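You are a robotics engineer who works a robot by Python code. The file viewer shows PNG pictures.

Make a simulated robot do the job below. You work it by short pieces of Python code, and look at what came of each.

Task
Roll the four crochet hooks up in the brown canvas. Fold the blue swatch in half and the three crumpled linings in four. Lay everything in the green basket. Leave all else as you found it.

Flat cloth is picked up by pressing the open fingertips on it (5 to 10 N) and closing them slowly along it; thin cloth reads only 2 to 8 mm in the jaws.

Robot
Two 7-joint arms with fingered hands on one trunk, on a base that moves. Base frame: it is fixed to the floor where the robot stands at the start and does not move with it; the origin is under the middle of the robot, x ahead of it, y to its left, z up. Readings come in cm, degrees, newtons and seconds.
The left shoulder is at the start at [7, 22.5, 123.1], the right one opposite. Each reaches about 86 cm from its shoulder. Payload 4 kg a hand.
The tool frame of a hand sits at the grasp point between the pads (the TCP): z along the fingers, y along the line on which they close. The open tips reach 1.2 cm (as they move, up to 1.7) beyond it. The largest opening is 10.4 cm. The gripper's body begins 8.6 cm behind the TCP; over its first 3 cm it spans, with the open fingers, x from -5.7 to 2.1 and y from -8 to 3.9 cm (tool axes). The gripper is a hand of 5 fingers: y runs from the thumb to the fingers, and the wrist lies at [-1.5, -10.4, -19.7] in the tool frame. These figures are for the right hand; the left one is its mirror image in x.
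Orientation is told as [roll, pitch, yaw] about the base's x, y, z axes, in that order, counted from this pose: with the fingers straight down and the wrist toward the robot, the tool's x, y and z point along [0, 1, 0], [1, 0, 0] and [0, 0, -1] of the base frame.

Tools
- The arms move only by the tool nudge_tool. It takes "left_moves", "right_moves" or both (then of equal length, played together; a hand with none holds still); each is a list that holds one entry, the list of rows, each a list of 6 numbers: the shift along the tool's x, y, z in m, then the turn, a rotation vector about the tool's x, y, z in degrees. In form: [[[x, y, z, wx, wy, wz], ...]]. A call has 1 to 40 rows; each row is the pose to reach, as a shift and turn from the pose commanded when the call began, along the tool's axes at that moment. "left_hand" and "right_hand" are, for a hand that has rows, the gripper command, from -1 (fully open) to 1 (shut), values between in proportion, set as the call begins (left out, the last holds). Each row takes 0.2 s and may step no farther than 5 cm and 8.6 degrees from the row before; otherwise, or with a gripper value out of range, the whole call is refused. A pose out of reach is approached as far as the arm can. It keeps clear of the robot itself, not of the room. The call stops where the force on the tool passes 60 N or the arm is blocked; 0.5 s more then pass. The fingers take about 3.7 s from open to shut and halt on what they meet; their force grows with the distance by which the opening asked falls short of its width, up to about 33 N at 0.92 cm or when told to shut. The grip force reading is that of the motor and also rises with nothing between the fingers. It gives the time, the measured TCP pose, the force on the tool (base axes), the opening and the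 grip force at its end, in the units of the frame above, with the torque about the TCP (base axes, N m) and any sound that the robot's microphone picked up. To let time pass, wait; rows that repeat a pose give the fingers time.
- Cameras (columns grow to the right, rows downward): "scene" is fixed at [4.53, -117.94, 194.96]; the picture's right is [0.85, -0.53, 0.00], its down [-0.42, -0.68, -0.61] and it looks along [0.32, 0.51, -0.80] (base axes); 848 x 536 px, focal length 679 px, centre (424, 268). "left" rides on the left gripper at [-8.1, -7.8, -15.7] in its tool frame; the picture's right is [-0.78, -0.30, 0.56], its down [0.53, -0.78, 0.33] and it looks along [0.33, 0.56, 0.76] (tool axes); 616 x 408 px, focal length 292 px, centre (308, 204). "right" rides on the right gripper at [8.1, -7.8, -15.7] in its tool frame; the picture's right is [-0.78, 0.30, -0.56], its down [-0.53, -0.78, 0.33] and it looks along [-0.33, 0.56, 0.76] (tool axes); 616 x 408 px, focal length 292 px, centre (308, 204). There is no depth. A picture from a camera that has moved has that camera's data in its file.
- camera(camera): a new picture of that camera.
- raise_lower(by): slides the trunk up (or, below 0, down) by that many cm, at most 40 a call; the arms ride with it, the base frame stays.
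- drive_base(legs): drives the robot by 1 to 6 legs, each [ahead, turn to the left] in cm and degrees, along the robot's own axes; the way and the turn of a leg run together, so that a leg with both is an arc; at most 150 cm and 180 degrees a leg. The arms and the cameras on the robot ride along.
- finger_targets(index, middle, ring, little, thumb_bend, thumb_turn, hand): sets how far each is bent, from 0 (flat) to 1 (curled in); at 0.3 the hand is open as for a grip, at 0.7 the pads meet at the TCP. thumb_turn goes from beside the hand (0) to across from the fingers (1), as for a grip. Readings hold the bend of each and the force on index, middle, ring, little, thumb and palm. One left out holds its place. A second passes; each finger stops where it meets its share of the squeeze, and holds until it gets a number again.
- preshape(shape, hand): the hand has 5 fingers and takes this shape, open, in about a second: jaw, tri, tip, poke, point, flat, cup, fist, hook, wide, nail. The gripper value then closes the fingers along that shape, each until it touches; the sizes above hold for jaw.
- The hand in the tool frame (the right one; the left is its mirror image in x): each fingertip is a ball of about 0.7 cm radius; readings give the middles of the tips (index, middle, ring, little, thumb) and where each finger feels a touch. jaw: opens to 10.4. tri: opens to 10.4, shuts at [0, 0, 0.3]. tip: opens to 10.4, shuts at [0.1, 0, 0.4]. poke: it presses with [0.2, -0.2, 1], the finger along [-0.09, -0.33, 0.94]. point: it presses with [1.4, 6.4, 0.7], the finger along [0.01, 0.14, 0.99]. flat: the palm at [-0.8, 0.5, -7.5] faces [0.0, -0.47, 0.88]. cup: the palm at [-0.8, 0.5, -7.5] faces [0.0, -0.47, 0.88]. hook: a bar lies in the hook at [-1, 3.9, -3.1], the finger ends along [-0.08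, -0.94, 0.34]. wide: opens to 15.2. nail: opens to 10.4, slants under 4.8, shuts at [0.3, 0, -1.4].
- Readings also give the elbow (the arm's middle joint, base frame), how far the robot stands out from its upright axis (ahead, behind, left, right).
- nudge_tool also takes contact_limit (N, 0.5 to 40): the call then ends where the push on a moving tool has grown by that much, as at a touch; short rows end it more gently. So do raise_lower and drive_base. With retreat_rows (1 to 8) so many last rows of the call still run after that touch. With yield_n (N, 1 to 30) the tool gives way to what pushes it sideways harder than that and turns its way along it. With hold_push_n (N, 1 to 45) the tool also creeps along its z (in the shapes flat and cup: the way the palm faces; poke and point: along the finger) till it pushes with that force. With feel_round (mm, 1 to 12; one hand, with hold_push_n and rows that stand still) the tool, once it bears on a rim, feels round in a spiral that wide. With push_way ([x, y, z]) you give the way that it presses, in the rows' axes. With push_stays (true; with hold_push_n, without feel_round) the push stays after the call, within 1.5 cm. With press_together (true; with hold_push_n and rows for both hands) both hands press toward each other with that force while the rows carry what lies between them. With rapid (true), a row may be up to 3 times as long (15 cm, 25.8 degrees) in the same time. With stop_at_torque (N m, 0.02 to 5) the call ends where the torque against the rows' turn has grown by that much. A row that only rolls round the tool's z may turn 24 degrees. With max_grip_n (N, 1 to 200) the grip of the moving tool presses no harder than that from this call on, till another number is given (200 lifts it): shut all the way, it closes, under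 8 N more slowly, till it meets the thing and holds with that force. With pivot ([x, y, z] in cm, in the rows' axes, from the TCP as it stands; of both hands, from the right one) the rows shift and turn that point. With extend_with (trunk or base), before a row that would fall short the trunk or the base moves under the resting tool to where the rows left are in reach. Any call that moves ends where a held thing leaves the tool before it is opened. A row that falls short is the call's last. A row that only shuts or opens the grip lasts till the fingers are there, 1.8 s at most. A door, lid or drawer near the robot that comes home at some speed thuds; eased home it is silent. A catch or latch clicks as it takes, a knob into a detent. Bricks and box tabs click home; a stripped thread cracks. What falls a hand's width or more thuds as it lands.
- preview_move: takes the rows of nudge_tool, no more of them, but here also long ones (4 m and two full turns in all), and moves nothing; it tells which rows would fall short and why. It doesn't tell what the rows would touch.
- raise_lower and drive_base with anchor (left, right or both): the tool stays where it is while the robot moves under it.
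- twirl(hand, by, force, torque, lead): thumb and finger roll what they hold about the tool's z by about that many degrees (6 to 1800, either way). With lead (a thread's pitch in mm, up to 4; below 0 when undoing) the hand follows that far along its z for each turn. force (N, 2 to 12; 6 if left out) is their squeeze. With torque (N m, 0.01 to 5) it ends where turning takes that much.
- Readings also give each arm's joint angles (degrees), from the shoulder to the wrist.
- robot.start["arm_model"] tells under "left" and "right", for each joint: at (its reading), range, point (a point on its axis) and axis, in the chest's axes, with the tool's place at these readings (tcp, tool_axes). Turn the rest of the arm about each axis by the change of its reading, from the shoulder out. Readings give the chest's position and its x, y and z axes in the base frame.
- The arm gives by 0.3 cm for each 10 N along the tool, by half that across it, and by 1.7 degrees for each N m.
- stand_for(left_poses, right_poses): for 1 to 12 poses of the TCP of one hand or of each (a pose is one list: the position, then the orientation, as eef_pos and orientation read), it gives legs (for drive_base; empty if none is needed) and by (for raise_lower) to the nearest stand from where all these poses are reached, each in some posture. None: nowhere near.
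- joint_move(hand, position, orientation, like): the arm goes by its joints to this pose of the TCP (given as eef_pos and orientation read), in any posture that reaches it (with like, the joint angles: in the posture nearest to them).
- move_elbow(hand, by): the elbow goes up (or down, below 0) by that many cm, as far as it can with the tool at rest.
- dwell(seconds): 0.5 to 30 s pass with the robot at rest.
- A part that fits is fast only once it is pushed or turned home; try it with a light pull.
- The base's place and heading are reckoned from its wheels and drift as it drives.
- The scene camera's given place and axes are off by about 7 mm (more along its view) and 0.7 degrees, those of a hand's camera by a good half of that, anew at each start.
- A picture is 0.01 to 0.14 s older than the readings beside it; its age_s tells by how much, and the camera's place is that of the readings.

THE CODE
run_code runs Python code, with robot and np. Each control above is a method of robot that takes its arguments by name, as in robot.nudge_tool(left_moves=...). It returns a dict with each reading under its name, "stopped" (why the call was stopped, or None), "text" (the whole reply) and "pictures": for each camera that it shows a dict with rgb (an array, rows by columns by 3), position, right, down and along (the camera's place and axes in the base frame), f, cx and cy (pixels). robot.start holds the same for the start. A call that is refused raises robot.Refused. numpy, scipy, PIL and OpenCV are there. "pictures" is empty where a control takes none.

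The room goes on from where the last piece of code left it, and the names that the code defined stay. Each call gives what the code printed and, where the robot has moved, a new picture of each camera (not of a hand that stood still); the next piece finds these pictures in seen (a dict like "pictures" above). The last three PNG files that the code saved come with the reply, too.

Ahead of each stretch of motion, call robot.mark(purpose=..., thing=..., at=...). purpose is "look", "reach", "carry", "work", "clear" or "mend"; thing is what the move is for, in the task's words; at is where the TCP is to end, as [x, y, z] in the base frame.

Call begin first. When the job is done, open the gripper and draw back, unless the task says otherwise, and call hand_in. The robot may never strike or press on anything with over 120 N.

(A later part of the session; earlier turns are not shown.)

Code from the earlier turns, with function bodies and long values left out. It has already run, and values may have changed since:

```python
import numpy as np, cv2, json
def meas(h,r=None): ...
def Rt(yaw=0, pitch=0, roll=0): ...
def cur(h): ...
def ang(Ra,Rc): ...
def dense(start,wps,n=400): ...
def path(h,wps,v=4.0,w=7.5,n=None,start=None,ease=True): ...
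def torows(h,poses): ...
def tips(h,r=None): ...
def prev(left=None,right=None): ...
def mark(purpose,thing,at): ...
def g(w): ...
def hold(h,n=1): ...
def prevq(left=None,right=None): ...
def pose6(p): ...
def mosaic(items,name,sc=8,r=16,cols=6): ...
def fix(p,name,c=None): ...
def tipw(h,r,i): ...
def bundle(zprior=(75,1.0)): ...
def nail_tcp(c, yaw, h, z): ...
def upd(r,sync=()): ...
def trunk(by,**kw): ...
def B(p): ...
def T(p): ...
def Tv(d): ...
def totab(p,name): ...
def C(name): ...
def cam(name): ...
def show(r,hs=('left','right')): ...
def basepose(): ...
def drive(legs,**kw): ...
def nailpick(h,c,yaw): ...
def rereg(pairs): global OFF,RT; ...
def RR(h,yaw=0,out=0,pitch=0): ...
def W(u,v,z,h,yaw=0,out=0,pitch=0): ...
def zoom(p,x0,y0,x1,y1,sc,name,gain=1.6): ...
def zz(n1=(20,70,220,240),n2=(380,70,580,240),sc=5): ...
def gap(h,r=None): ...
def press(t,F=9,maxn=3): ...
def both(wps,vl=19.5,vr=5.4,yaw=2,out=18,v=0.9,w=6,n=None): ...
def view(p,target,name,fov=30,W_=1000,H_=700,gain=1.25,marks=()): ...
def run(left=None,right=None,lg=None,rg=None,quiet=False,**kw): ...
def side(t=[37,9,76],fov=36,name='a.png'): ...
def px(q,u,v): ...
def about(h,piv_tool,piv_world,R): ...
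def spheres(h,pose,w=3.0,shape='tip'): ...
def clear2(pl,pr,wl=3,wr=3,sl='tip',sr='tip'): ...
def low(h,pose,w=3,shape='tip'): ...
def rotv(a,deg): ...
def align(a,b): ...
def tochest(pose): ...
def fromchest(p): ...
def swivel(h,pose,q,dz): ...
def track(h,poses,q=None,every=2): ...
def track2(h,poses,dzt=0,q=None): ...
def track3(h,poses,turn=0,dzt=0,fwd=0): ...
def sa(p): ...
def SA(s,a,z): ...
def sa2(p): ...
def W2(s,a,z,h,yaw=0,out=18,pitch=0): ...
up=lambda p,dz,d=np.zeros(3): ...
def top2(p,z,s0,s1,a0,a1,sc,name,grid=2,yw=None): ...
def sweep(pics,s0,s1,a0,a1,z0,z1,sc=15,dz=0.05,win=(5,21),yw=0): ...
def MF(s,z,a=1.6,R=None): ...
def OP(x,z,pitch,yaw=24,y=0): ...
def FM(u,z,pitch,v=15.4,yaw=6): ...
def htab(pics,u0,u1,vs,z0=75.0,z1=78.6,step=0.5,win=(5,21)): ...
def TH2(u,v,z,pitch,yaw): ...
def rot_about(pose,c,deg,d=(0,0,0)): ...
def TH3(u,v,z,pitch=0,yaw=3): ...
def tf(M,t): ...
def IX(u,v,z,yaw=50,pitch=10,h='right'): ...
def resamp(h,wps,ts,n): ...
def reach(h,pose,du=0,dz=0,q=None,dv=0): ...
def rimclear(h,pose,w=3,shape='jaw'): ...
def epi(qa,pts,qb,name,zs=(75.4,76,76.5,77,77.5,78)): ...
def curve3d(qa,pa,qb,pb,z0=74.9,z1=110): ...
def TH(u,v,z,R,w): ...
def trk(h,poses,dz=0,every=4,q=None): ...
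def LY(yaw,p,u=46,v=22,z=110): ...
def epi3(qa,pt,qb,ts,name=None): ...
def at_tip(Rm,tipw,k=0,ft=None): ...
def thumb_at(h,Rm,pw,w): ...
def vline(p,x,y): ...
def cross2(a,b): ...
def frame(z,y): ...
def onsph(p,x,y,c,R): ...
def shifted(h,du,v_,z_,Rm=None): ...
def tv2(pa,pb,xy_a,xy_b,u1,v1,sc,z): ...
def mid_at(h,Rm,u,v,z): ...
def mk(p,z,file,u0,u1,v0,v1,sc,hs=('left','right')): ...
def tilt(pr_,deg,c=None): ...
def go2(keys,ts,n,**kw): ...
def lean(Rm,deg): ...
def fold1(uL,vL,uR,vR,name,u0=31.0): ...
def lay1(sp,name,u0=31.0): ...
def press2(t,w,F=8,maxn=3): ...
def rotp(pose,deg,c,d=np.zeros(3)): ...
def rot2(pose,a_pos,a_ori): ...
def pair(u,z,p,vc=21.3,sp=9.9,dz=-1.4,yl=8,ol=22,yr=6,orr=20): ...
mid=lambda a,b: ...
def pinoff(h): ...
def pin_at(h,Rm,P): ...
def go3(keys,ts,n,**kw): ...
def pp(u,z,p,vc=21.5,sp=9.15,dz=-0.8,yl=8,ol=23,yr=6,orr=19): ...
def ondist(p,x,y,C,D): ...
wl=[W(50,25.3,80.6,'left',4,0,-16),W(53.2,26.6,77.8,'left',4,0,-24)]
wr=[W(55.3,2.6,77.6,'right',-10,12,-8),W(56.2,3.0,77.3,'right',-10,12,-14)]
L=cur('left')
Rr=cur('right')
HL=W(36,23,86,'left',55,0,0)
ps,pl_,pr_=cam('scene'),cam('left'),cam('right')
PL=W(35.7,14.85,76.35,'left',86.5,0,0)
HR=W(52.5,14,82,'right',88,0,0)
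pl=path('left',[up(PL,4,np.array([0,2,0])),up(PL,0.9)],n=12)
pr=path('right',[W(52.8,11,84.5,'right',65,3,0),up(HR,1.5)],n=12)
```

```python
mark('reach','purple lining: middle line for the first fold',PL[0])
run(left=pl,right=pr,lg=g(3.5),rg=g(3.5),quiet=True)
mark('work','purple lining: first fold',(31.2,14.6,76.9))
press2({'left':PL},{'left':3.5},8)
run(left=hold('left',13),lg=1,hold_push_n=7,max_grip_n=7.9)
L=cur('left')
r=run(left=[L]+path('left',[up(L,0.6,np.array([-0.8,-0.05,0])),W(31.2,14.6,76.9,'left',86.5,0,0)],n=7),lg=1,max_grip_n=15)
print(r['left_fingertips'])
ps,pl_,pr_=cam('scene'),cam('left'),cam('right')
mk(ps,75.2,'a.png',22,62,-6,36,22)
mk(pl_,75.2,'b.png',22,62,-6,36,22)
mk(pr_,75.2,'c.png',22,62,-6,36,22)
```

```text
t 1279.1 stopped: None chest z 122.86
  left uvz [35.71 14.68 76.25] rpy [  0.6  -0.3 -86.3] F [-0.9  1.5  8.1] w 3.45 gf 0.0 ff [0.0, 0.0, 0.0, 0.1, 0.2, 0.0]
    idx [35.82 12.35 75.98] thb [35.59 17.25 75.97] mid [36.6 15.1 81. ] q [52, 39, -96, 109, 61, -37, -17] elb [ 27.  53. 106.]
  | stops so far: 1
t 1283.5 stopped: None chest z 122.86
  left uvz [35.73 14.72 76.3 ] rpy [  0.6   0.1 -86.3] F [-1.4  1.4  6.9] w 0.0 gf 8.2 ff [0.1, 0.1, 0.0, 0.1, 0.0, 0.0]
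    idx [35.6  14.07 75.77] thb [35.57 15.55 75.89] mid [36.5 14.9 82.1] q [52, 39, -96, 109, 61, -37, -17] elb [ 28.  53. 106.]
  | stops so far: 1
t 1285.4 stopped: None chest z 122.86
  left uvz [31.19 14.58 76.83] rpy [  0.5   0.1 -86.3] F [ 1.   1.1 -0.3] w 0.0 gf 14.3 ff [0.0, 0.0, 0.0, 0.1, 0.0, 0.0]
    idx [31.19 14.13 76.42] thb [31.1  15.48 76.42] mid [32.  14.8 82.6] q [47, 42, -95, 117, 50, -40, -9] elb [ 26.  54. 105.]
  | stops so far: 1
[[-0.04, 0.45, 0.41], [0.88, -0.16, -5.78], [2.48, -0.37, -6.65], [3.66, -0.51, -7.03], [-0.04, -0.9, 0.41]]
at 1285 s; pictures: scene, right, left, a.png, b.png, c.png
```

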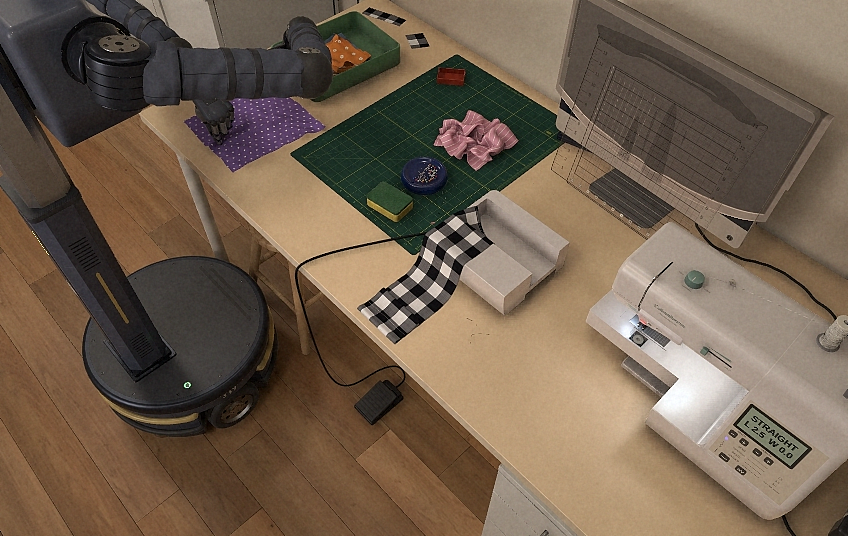

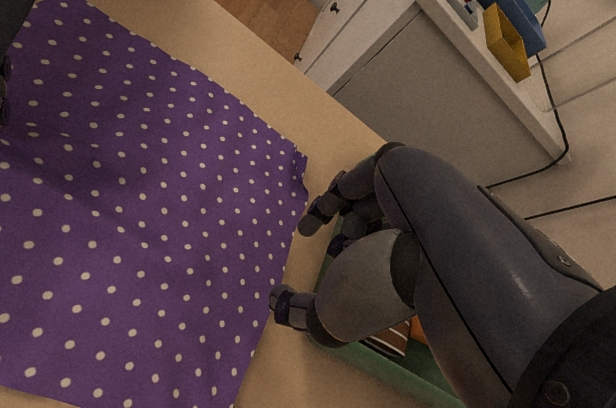

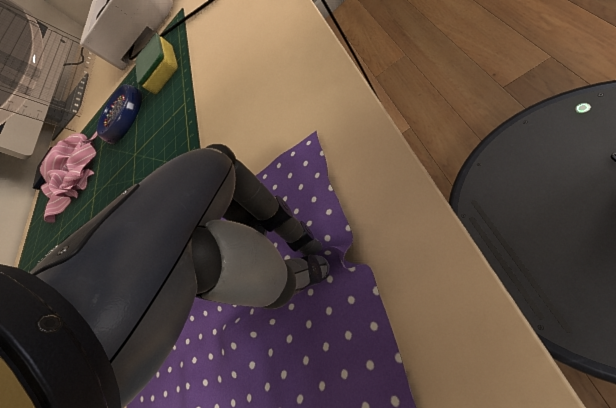

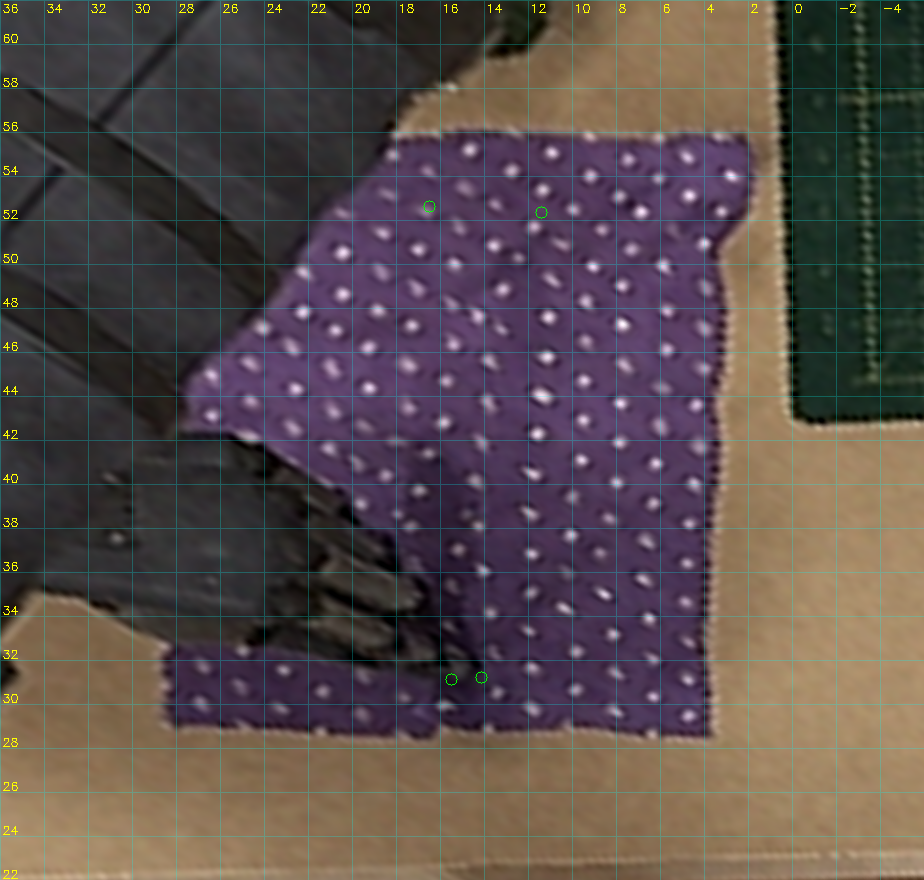

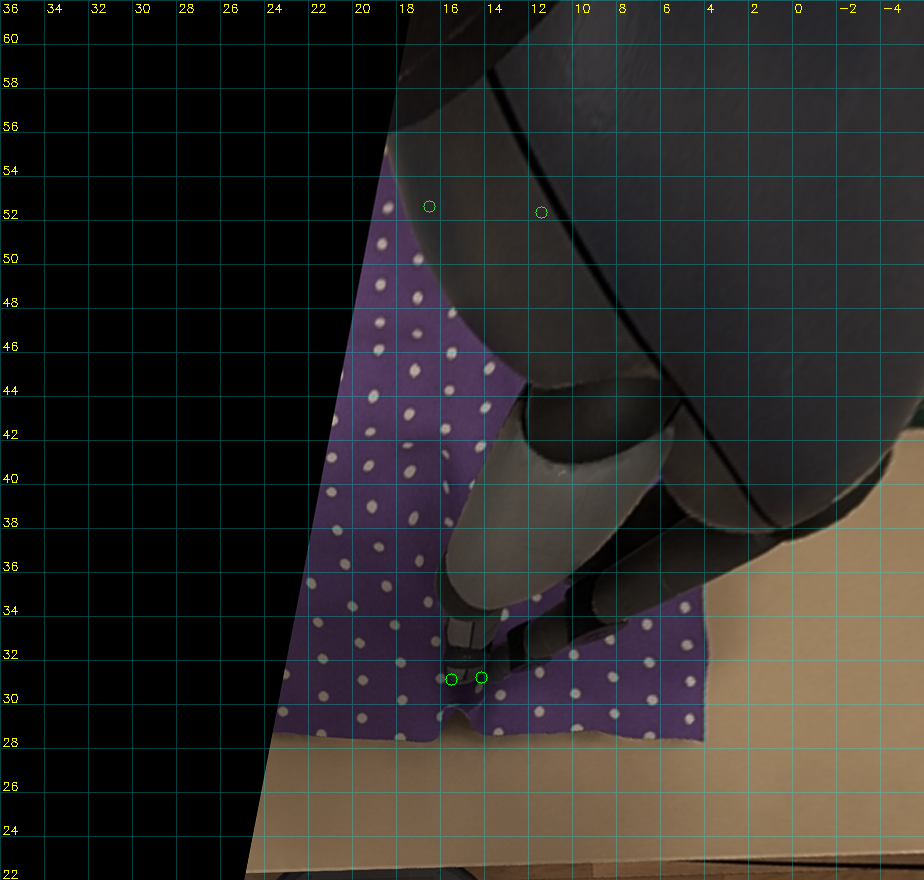

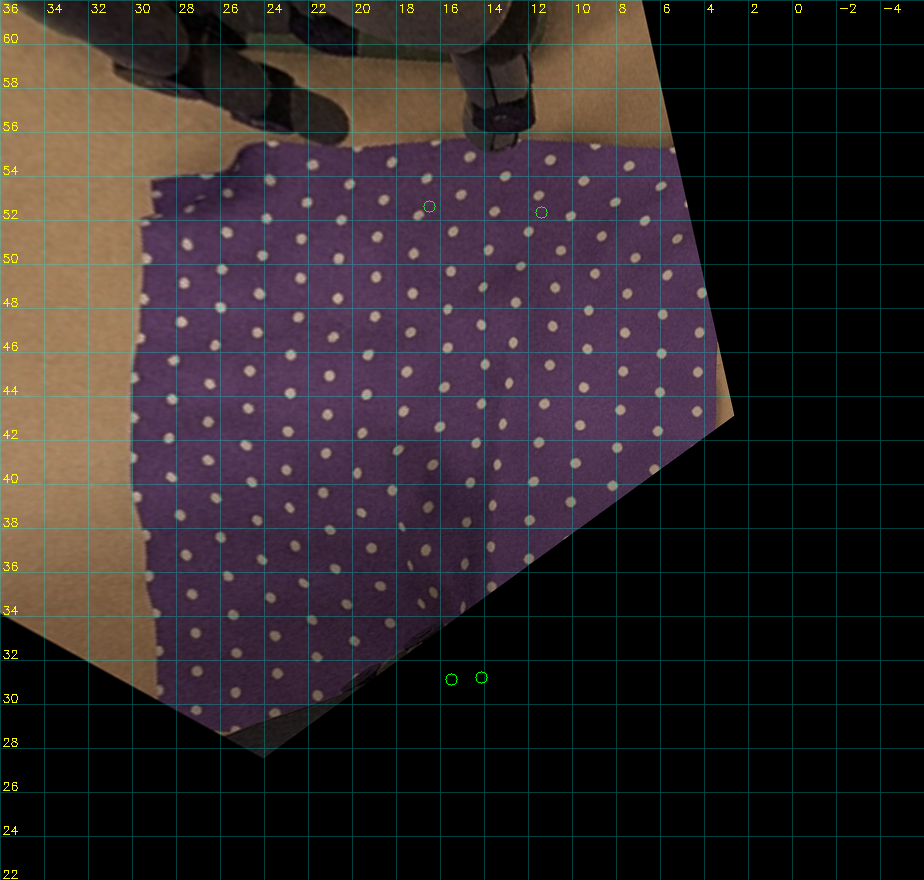

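```python
PR=W(52.8,14.8,76.35,'right',86,0,0)
print(rimclear('right',PR,3.5,'tip'),reach('right',W(52.8,28,76.7,'right',90,0,0)),rimclear('right',W(52.6,28,76.7,'right',90,0,0),4,'tip'))
mark('reach','purple lining: middle line for the first fold',PR[0])
run(right=path('right',[up(PR,0.9)],n=6),rg=g(3.5),quiet=True)
mark('work','purple lining: first fold',(52.5,28,76.7))
press2({'right':PR},{'right':3.5},8)
run(right=hold('right',13),rg=1,hold_push_n=7,max_grip_n=7.9)
L=cur('left');Rr=cur('right');sp=np.linalg.norm(L[0][:2]-Rr[0][:2]);u0=31.0;print(sp)
wl=[L,up(L,3.6),W(u0,13,86.5,'left',89,0,3),W(u0,12,91,'left',90,0,5)]
wr=[Rr,up(Rr,4,np.array([-0.1,0,0])),W(u0+sp,13,86.5,'right',89,0,0),W(u0+sp,12,91,'right',90,0,0)]
ts=[0,0.28,0.68,1]
r=run(left=[L,L]+resamp('left',wl,ts,13),right=[Rr,Rr]+resamp('right',wr,ts,13),lg=1,rg=1,max_grip_n=15)
print(r['left_fingertips'],r['right_fingertips'])
ps,pl_,pr_=cam('scene'),cam('left'),cam('right')
vs=view(ps,(42,12,83),'a.png',fov=15,W_=1000,H_=750,gain=1.5)
vl=view(pl_,(40,12,83),'b.png',fov=70,W_=900,H_=900,gain=1.5)
vr=view(pr_,(46,12,83),'c.png',fov=70,W_=900,H_=900,gain=1.5)
```

```text
0.6 ([64, -5, -98, 46, 103, -40, -50], 0.0, [36.0, -18.0, -15.0]) 1.7
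t 1289.2 stopped: None chest z 122.8
  right uvz [52.8  14.83 76.25] rpy [ 0.1  0.1 86.3] F [-2.6 -1.3  7.9] w 3.63 gf 0.1 ff [0.1, 0.1, 0.0, 0.0, 0.0, 0.1]
    idx [52.99 17.21 75.87] thb [52.57 12.2  76.03] mid [53.7 14.4 81. ] q [65, 18, -100, 69, 101, -36, -46] elb [ 38. -19. 109.]
  | stops so far: 1
t 1293.8 stopped: None chest z 122.8
  right uvz [52.75 14.81 76.33] rpy [ 0.2  0.2 86.3] F [-0.6 -0.6  6.8] w 0.0 gf 8.1 ff [0.0, 0.0, 0.0, 0.1, 0.0, 0.0]
    idx [52.71 15.37 75.88] thb [52.76 14.1  75.92] mid [53.6 14.6 82. ] q [66, 18, -100, 69, 101, -36, -45] elb [ 38. -19. 109.]
  | stops so far: 1
21.600395681128692
t 1297.3 stopped: None chest z 122.85
  left uvz [30.8  11.85 90.89] rpy [ -4.1   0.3 -89.8] F [-0.4  2.3 -0.7] w 0.0 gf 15.0 ff [0.0, 0.0, 0.0, 0.0, 0.0, 0.1]
    idx [30.73 11.4  90.48] thb [30.72 12.75 90.49] mid [32.1 12.  96.6] q [62, 39, -88, 129, 70, -55, -3] elb [ 30.  53. 111.]
  right uvz [52.56 12.04 90.91] rpy [ 0.2  0.1 89.7] F [ 0.2 -0.2  0.4] w 0.0 gf 14.5 ff [0.0, 0.0, 0.1, 0.0, 0.0, 0.0]
    idx [52.42 12.6  90.44] thb [52.63 11.29 90.46] mid [53.5 11.9 96.8] q [80, 28, -97, 87, 104, -46, -38] elb [ 39. -24. 118.]
  | stops so far: 1
[[-0.04, 0.45, 0.41], [0.88, -0.16, -5.78], [2.48, -0.37, -6.65], [3.66, -0.51, -7.03], [-0.04, -0.9, 0.41]] [[0.14, 0.56, 0.47], [-0.87, -0.16, -5.93], [-2.45, -0.42, -6.69], [-3.7, -0.45, -7.09], [-0.07, -0.75, 0.45]]
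at 1298 s; pictures: scene, right, left, a.png, b.png, c.png
```

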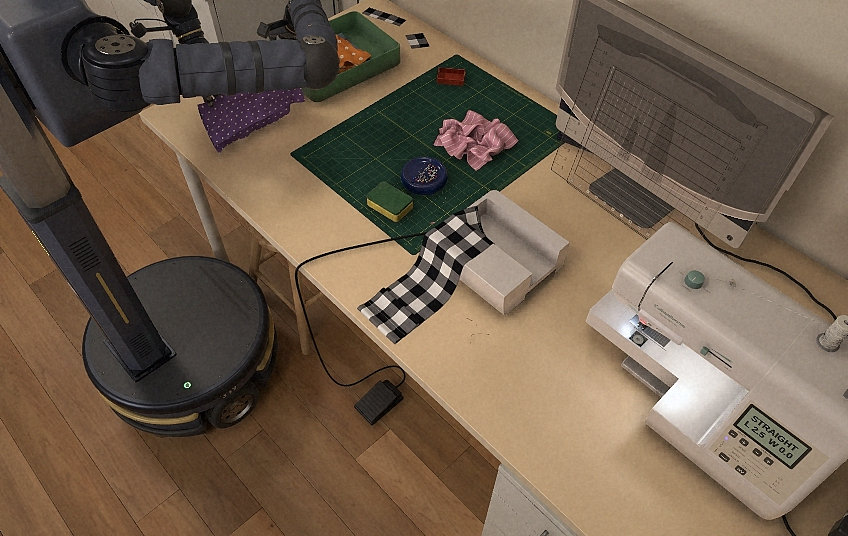

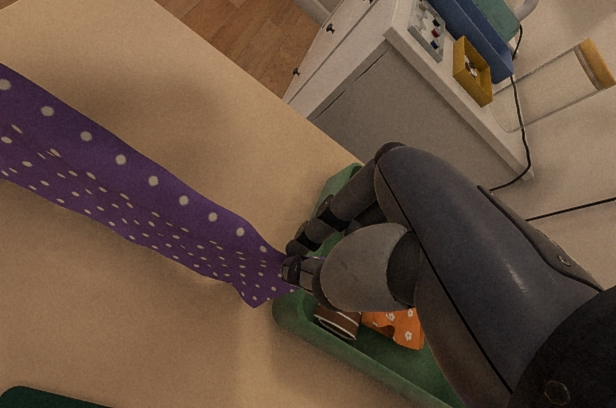

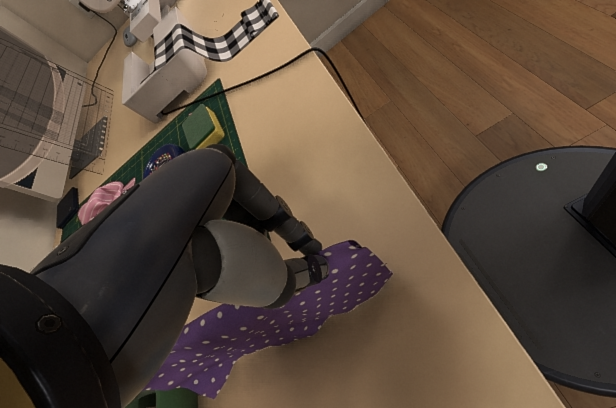

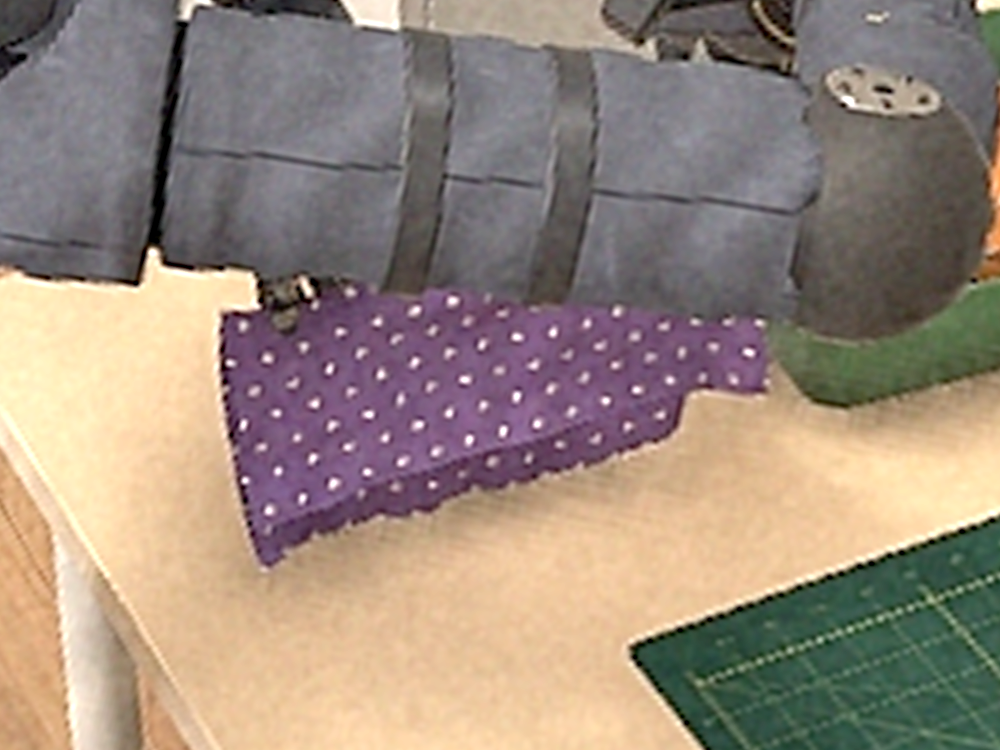

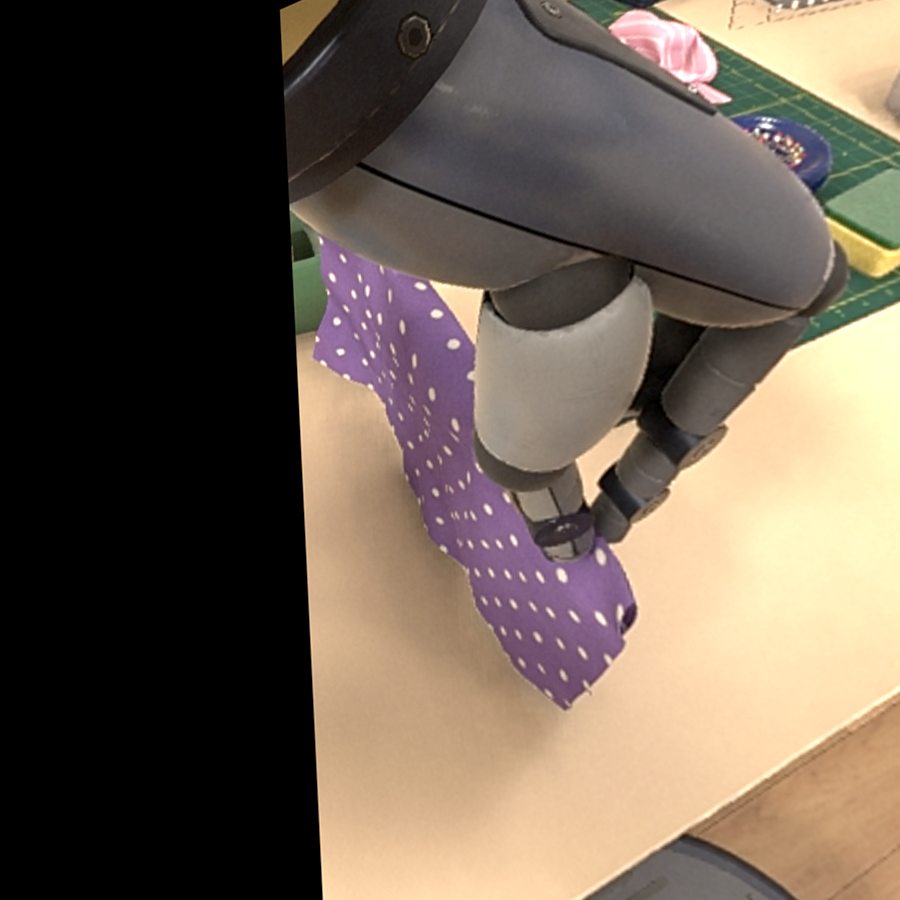

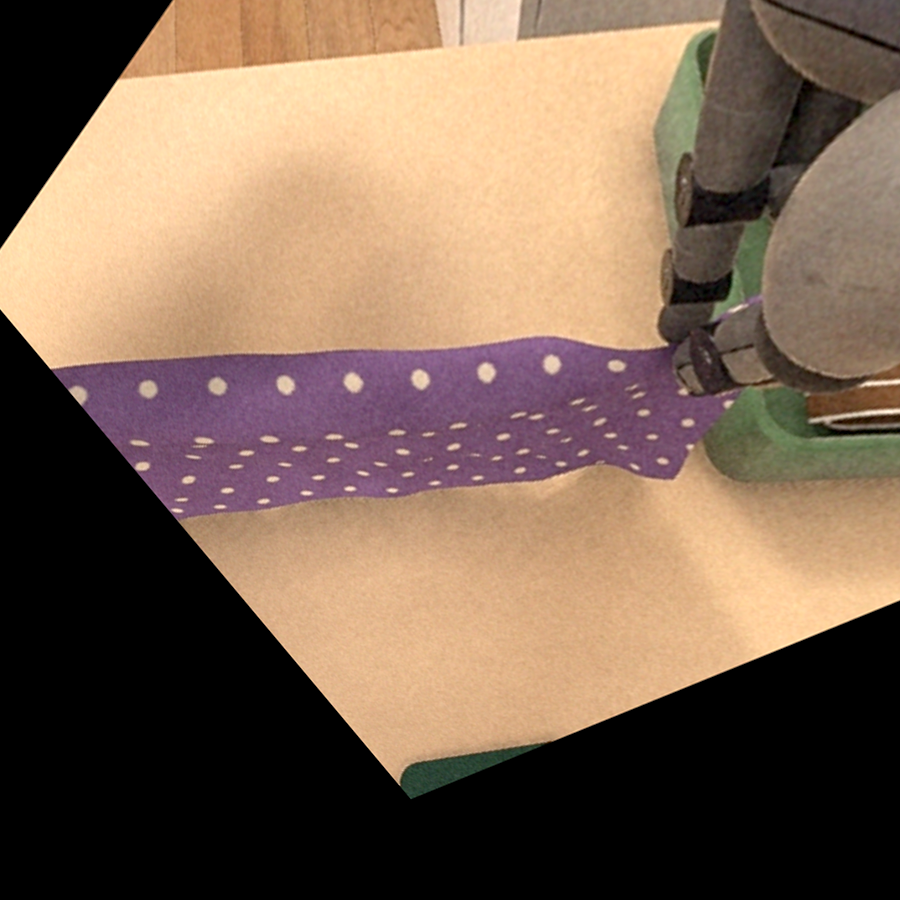

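```python
K=[(13,88.5),(16.5,87),(21,83),(25.5,79),(28.7,77.1),(30,76.7)];ts=[0,0.13,0.3,0.55,0.78,0.93,1]
wl=[cur('left')]+[W(u0,v,z,'left',90,0,5*(1-t)) for (v,z),t in zip(K,ts[1:])];wr=[cur('right')]+[W(u0+sp,v,z,'right',90,0,0) for v,z in K]
pl=resamp('left',wl,ts,22);pr=resamp('right',wr,ts,22)
print(min(rimclear('right',p,4,'tip') for p in pr));trk('right',pr,every=10);trk('left',pl,every=10)
run(left=pl,right=pr,quiet=True)
L=cur('left');Rr=cur('right')
HL=W(41,33,84.5,'left',22,16,0);HR=W(42,13,84.5,'right',20,17,0)
mark('reach','purple lining: middle of the strip for the second fold',HL[0])
pl=hold('left',4)+path('left',[up(L,3.5),W(34,33,84,'left',62,6,0),HL],n=20);pr=hold('right',4)+path('right',[up(Rr,3.5),W(50,21,84.5,'right',62,6,0),HR],n=20)
print(min(clear2(a,b,4,4)[0] for a,b in zip(pl,pr)),min(rimclear('right',p,4,'tip') for p in pr))
r=run(left=pl,right=pr,lg=g(4),rg=g(4))
ps,pl_,pr_=cam('scene'),cam('left'),cam('right')
mk(ps,75.3,'a.png',24,60,8,38,26)
mk(pl_,75.3,'b.png',24,60,8,38,26)
mk(pr_,75.3,'c.png',24,60,8,38,26)
```

```text
1.7
0 [ 80  28 -97  87 104 -46 -39] err 0.0 elb(chest) [ 37. -36.  -6.] wr [ 53. -11. -13.]
10 [  73   13 -100   73  101  -41  -39] err 0.0 elb(chest) [ 38. -28. -10.] wr [ 53.  -3. -19.]
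20 [ 64  -8 -98  43 104 -40 -50] err 0.0 elb(chest) [ 36. -16. -15.] wr [ 54.   7. -26.]
21 [ 63  -9 -97  42 104 -40 -51] err 0.0 elb(chest) [ 36. -15. -15.] wr [ 54.   7. -26.]
0 [ 62  39 -88 128  71 -54  -4] err 0.0 elb(chest) [ 31.  42. -13.] wr [ 34.  11. -13.]
10 [ 56  53 -93 126  71 -44 -23] err 0.0 elb(chest) [ 24.  48. -12.] wr [ 33.  19. -19.]
20 [ 50  64 -97 116  84 -33 -52] err 0.0 elb(chest) [ 19.  51. -11.] wr [ 33.  28. -26.]
21 [ 50  65 -97 116  85 -32 -53] err 0.0 elb(chest) [ 19.  52. -10.] wr [ 33.  29. -26.]
9.3 1.8
t 1311.5 stopped: None chest z 122.95
  left uvz [41.01 33.11 84.67] rpy [-15.6  -0.6 -21.8] F [-1.1  0.4  1.5] w 3.92 gf 0.1 ff [0.0, 0.0, 0.1, 0.1, 0.0, 0.0]
    idx [43.48 32.06 84.25] thb [38.42 34.01 84.35] mid [41.3 35.3 89. ] q [45, 73, -80, 122, 47, -30, 44] elb [ 14.  65. 115.]
  right uvz [41.97 12.94 84.45] rpy [16.7  0.  20.1] F [ 0.1 -0.5 -1.3] w 4.16 gf 0.2 ff [0.0, 0.0, 0.0, 0.1, 0.0, 0.0]
    idx [44.47 13.98 83.96] thb [39.34 12.06 84.12] mid [42.4 10.8 88.7] q [50, 35, -87, 119, 21, -62, 80] elb [ 31. -28. 105.]
  | stops so far: 1
at 1311 s; pictures: scene, right, left, a.png, b.png, c.png
```

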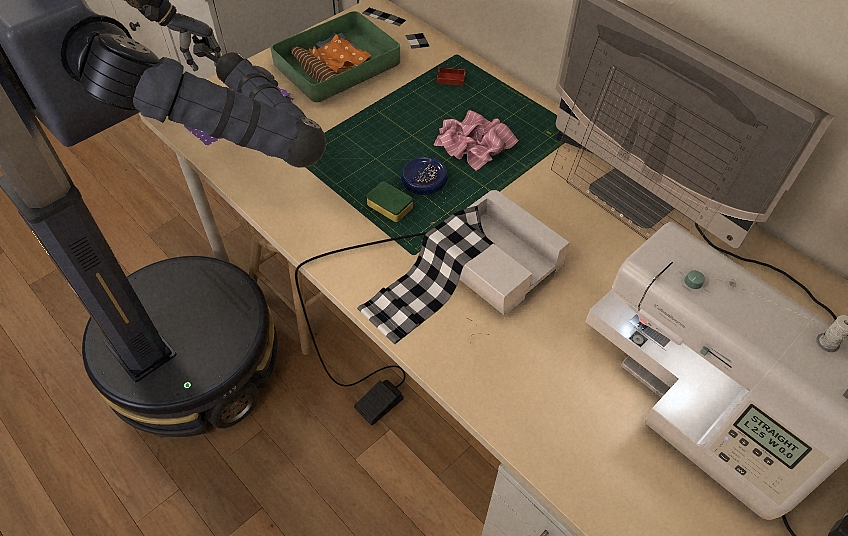

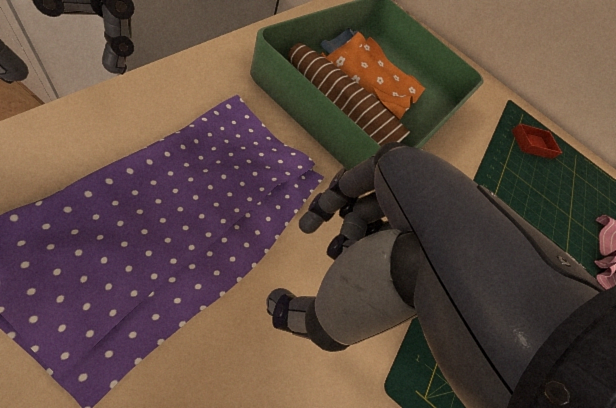

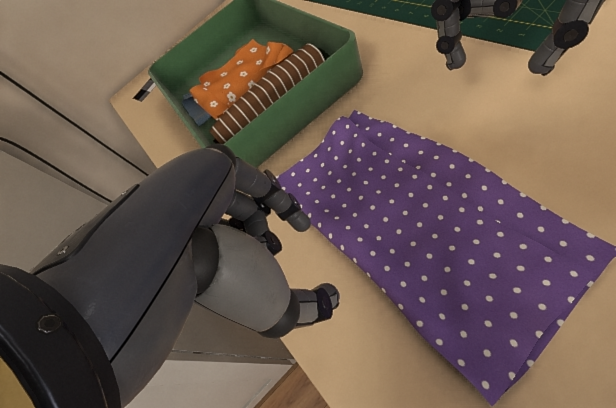

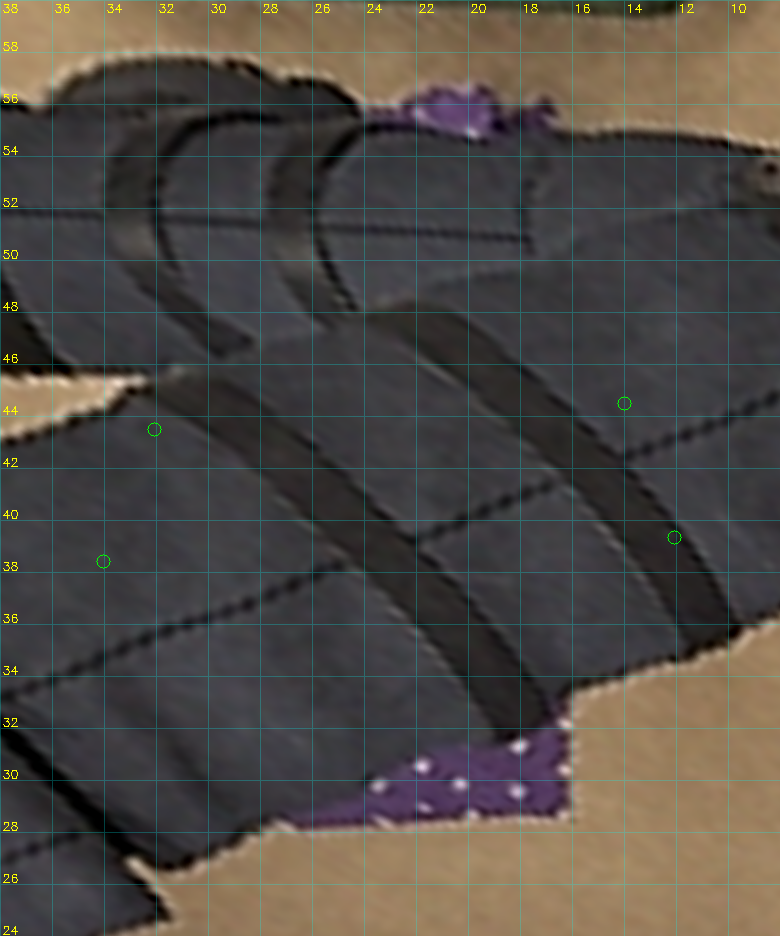

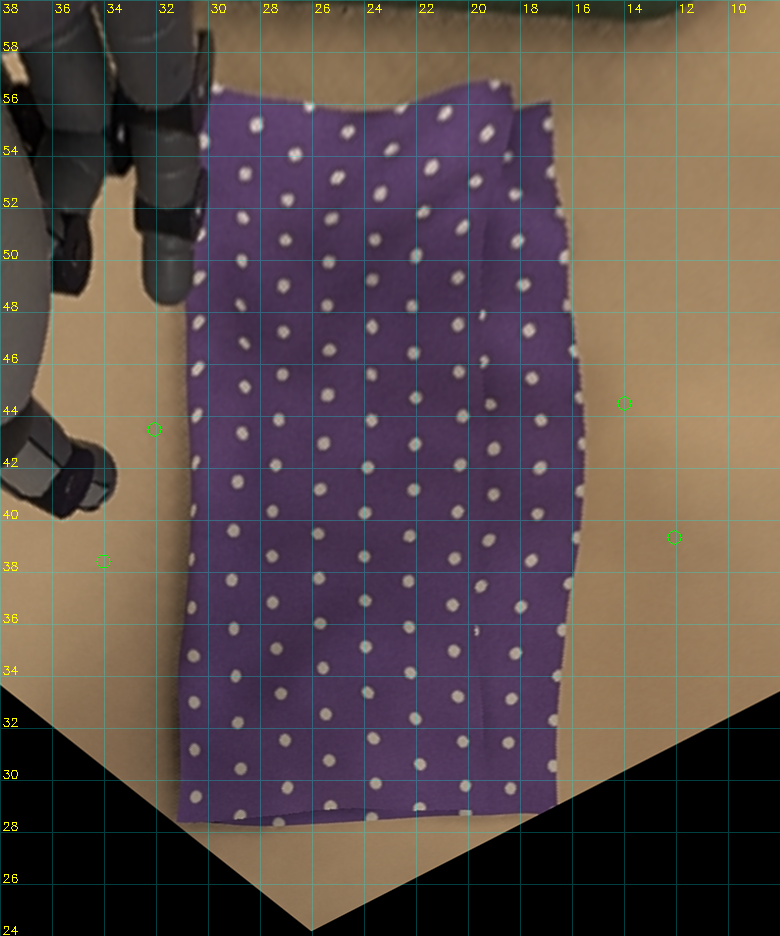

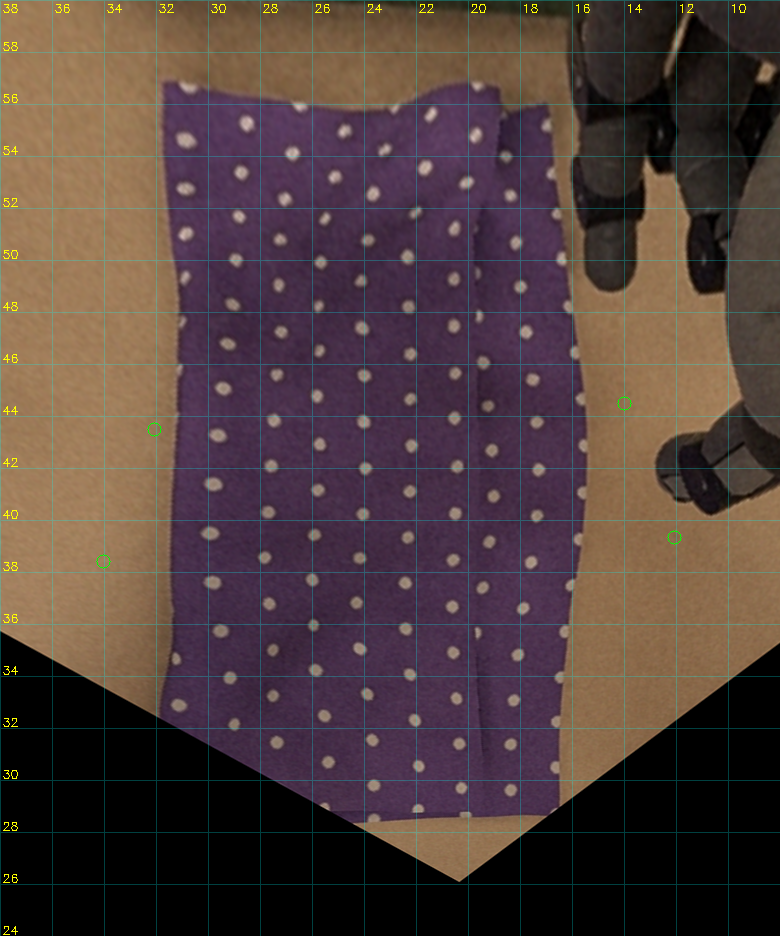

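```python
PR=mid_at('right',RR('right',0,27,0),42.2,16.6,76.3);PL=mid_at('left',RR('left',0,27,0),42.2,23.8,76.45)
print(PR[0],PL[0],clear2(PL,PR,3.2,4),clear2((PL[0]-[0,2.2,-0.6],PL[1]),PR,0.3,4),low('right',PR,4),low('left',PL,3.2))
pl=path('left',[up(PL,4,np.array([0,2.5,0])),up(PL,0.9)],n=10);pr=path('right',[up(PR,4,np.array([0,-1.5,0])),up(PR,0.9)],n=10)
print(min(clear2(a,b,4,4)[0] for a,b in zip(pl,pr)))
mark('reach','purple lining: top layer, to even the first fold',PL[0])
run(left=pl,right=pr,lg=g(3.2),rg=g(4),quiet=True)
mark('work','purple lining: even the first fold',PL[0]-[0,2.2,0])
press2({'left':PL,'right':PR},{'left':3.2,'right':4},7)
r=run(left=hold('left',12),lg=1,hold_push_n=6,max_grip_n=7.9)
L=cur('left')
r=run(left=[up(L,0.5)]+path('left',[up(L,1.2,np.array([0,-0.6,0])),up(L,1.1,np.array([0,-2.2,0]))],n=6,start=up(L,0.5)),lg=1,max_grip_n=12)
show(r,('right',))
ps,pl_,pr_=cam('scene'),cam('left'),cam('right')
mk(pl_,75.3,'b.png',24,60,8,38,26)
mk(pr_,75.3,'c.png',24,60,8,38,26)
```

```text
[42.235      16.43159915 76.3       ] [42.23       23.95915129 76.45      ] (1.5, [34.0, 24.0, 95.0]) (-0.7, [34.0, 22.0, 96.0]) 75.09 75.24
1.5
t 1317.0 stopped: None chest z 122.92
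  left uvz [42.34 23.77 76.32] rpy [-26.9  -0.4   0.1] F [-0.1  3.8  6.3] w 3.15 gf 0.2 ff [0.0, 0.1, 0.1, 0.0, 0.3, 0.0]
    idx [44.66 23.61 76.08] thb [40.07 23.65 76.02] mid [41.9 26.7 80.1] q [23, 52, -69, 113, 7, -38, 88] elb [ 16.  58. 103.]
  right uvz [42.1  16.73 76.17] rpy [27.   0.1  0.2] F [-0.4 -1.6  6.3] w 2.9 gf 0.5 ff [1.4, 0.0, 0.0, 0.0, 5.4, 0.0]
    idx [44.05 16.92 75.87] thb [40.13 16.97 76.1 ] mid [41.8 13.7 80.2] q [33, 26, -84, 105, -2, -59, 103] elb [ 26. -24.  98.]
  | left_touch: [-, -, -, -, [0.52, -2.67, 1.26]] | right_touch: [[-0.5, 1.86, 1.09], -, -, -, [-0.39, -2.12, 1.15]] | stops so far: 1
t 1321.4 stopped: None chest z 122.91
  left uvz [42.28 23.68 76.26] rpy [-27.   -0.4   0.1] F [-1.3  2.9  5.6] w 0.0 gf 8.6 ff [0.1, 0.0, 0.0, 0.1, 0.4, 0.0]
    idx [42.75 23.31 75.94] thb [41.59 23.33 75.97] mid [41.9 27.2 81.1] q [23, 52, -69, 113, 7, -37, 88] elb [ 16.  58. 103.]
  | left_touch: [-, -, -, -, [0.25, -0.94, 1.13]] | right_touch: [[-0.44, 1.87, 1.08], -, -, -, [-0.4, -2.15, 1.06]] | stops so far: 1
t 1323.3 stopped: None chest z 122.91
  left uvz [42.33 21.55 77.09] rpy [-26.8  -0.4   0.2] F [0.4 2.9 0.7] w 0.0 gf 5.5 ff [0.0, 0.0, 0.0, 0.1, 0.1, 0.1]
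    idx [42.8  21.18 76.76] thb [41.6  21.33 76.81] mid [42.  24.9 81.8] q [23, 49, -69, 114, 7, -42, 88] elb [ 16.  57. 102.]
  | right_touch: [[-0.41, 1.84, 1.14], -, -, -, [-0.42, -2.17, 1.17]] | stops so far: 1
t 1323.3 stopped: None chest z 122.91
  right uvz [42.12 16.74 76.16] rpy [27.   0.2  0.3] F [-0.7 -1.8  6.2] w 2.93 gf 1.1 ff [1.2, 0.0, 0.1, 0.1, 5.4, 0.1]
    idx [44.07 16.93 75.85] thb [40.15 16.98 76.09] mid [41.8 13.7 80.2] q [33, 26, -84, 105, -2, -59, 103] elb [ 26. -24.  98.]
  | right_touch: [[-0.41, 1.84, 1.14], -, -, -, [-0.42, -2.17, 1.17]] | stops so far: 1
at 1324 s; pictures: scene, right, left, b.png, c.png
```

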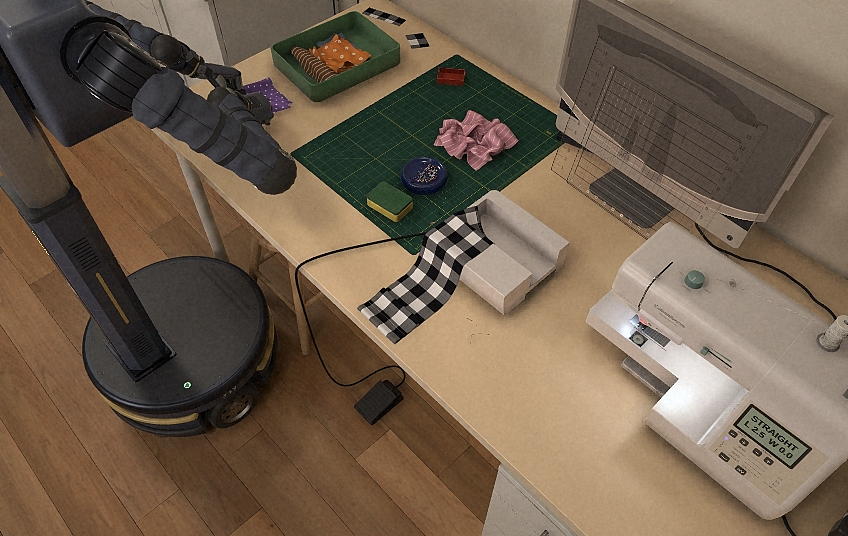

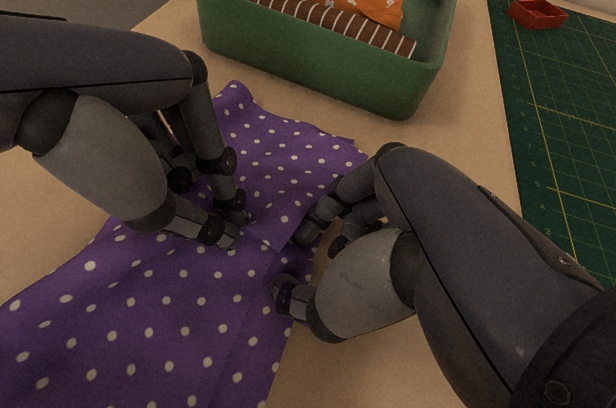

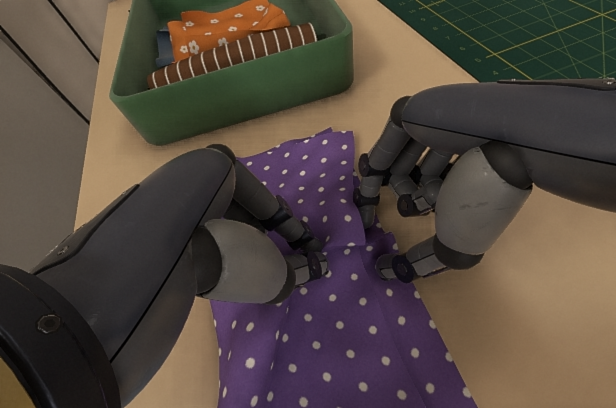

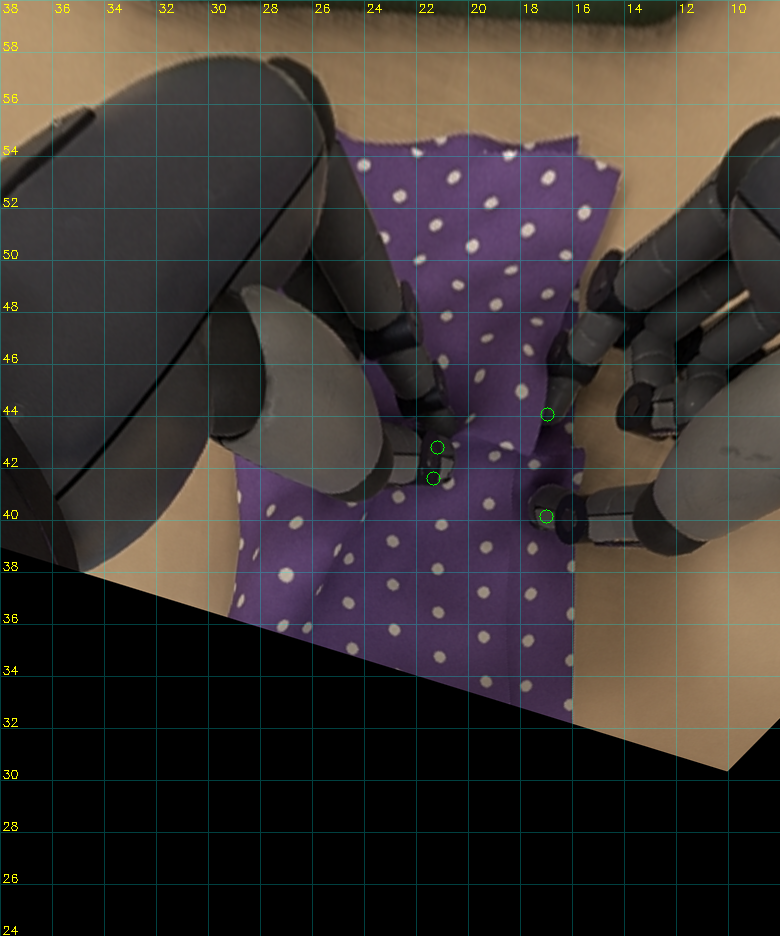

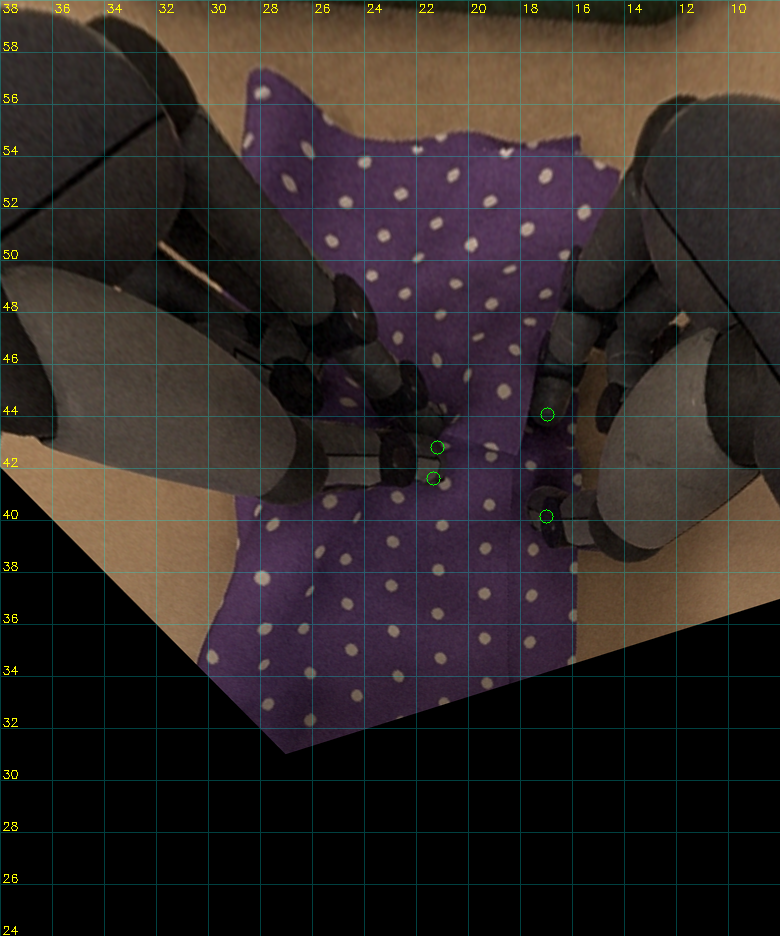

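```python
L=cur('left');HL=W(42.2,29,79.8,'left',0,20,0)
mark('reach','purple lining: closed edge for the second fold',HL[0])
pl=hold('left',4)+path('left',[up(L,2.2,np.array([0,1.6,0])),HL],n=9)
r=run(left=pl,lg=g(4))
ps,pl_,pr_=cam('scene'),cam('left'),cam('right')
mk(pl_,75.4,'b.png',24,60,8,38,26)
mk(pr_,75.4,'c.png',24,60,8,38,26)
```

```text
t 1327.2 stopped: None chest z 122.86
  left uvz [42.23 28.95 79.77] rpy [-19.9  -0.6   0.3] F [-0.8  1.3  0.3] w 4.16 gf 0.0 ff [0.0, 0.1, 0.0, 0.0, 0.1, 0.0]
    idx [44.89 28.81 79.36] thb [39.33 28.84 79.4 ] mid [41.7 31.4 84. ] q [27, 61, -70, 120, 13, -43, 84] elb [ 15.  61. 107.]
  | right_touch: [[-0.42, 1.96, 1.1], -, -, -, [-0.41, -2.14, 1.08]] | stops so far: 1
at 1327 s; pictures: scene, left, b.png, c.png
```

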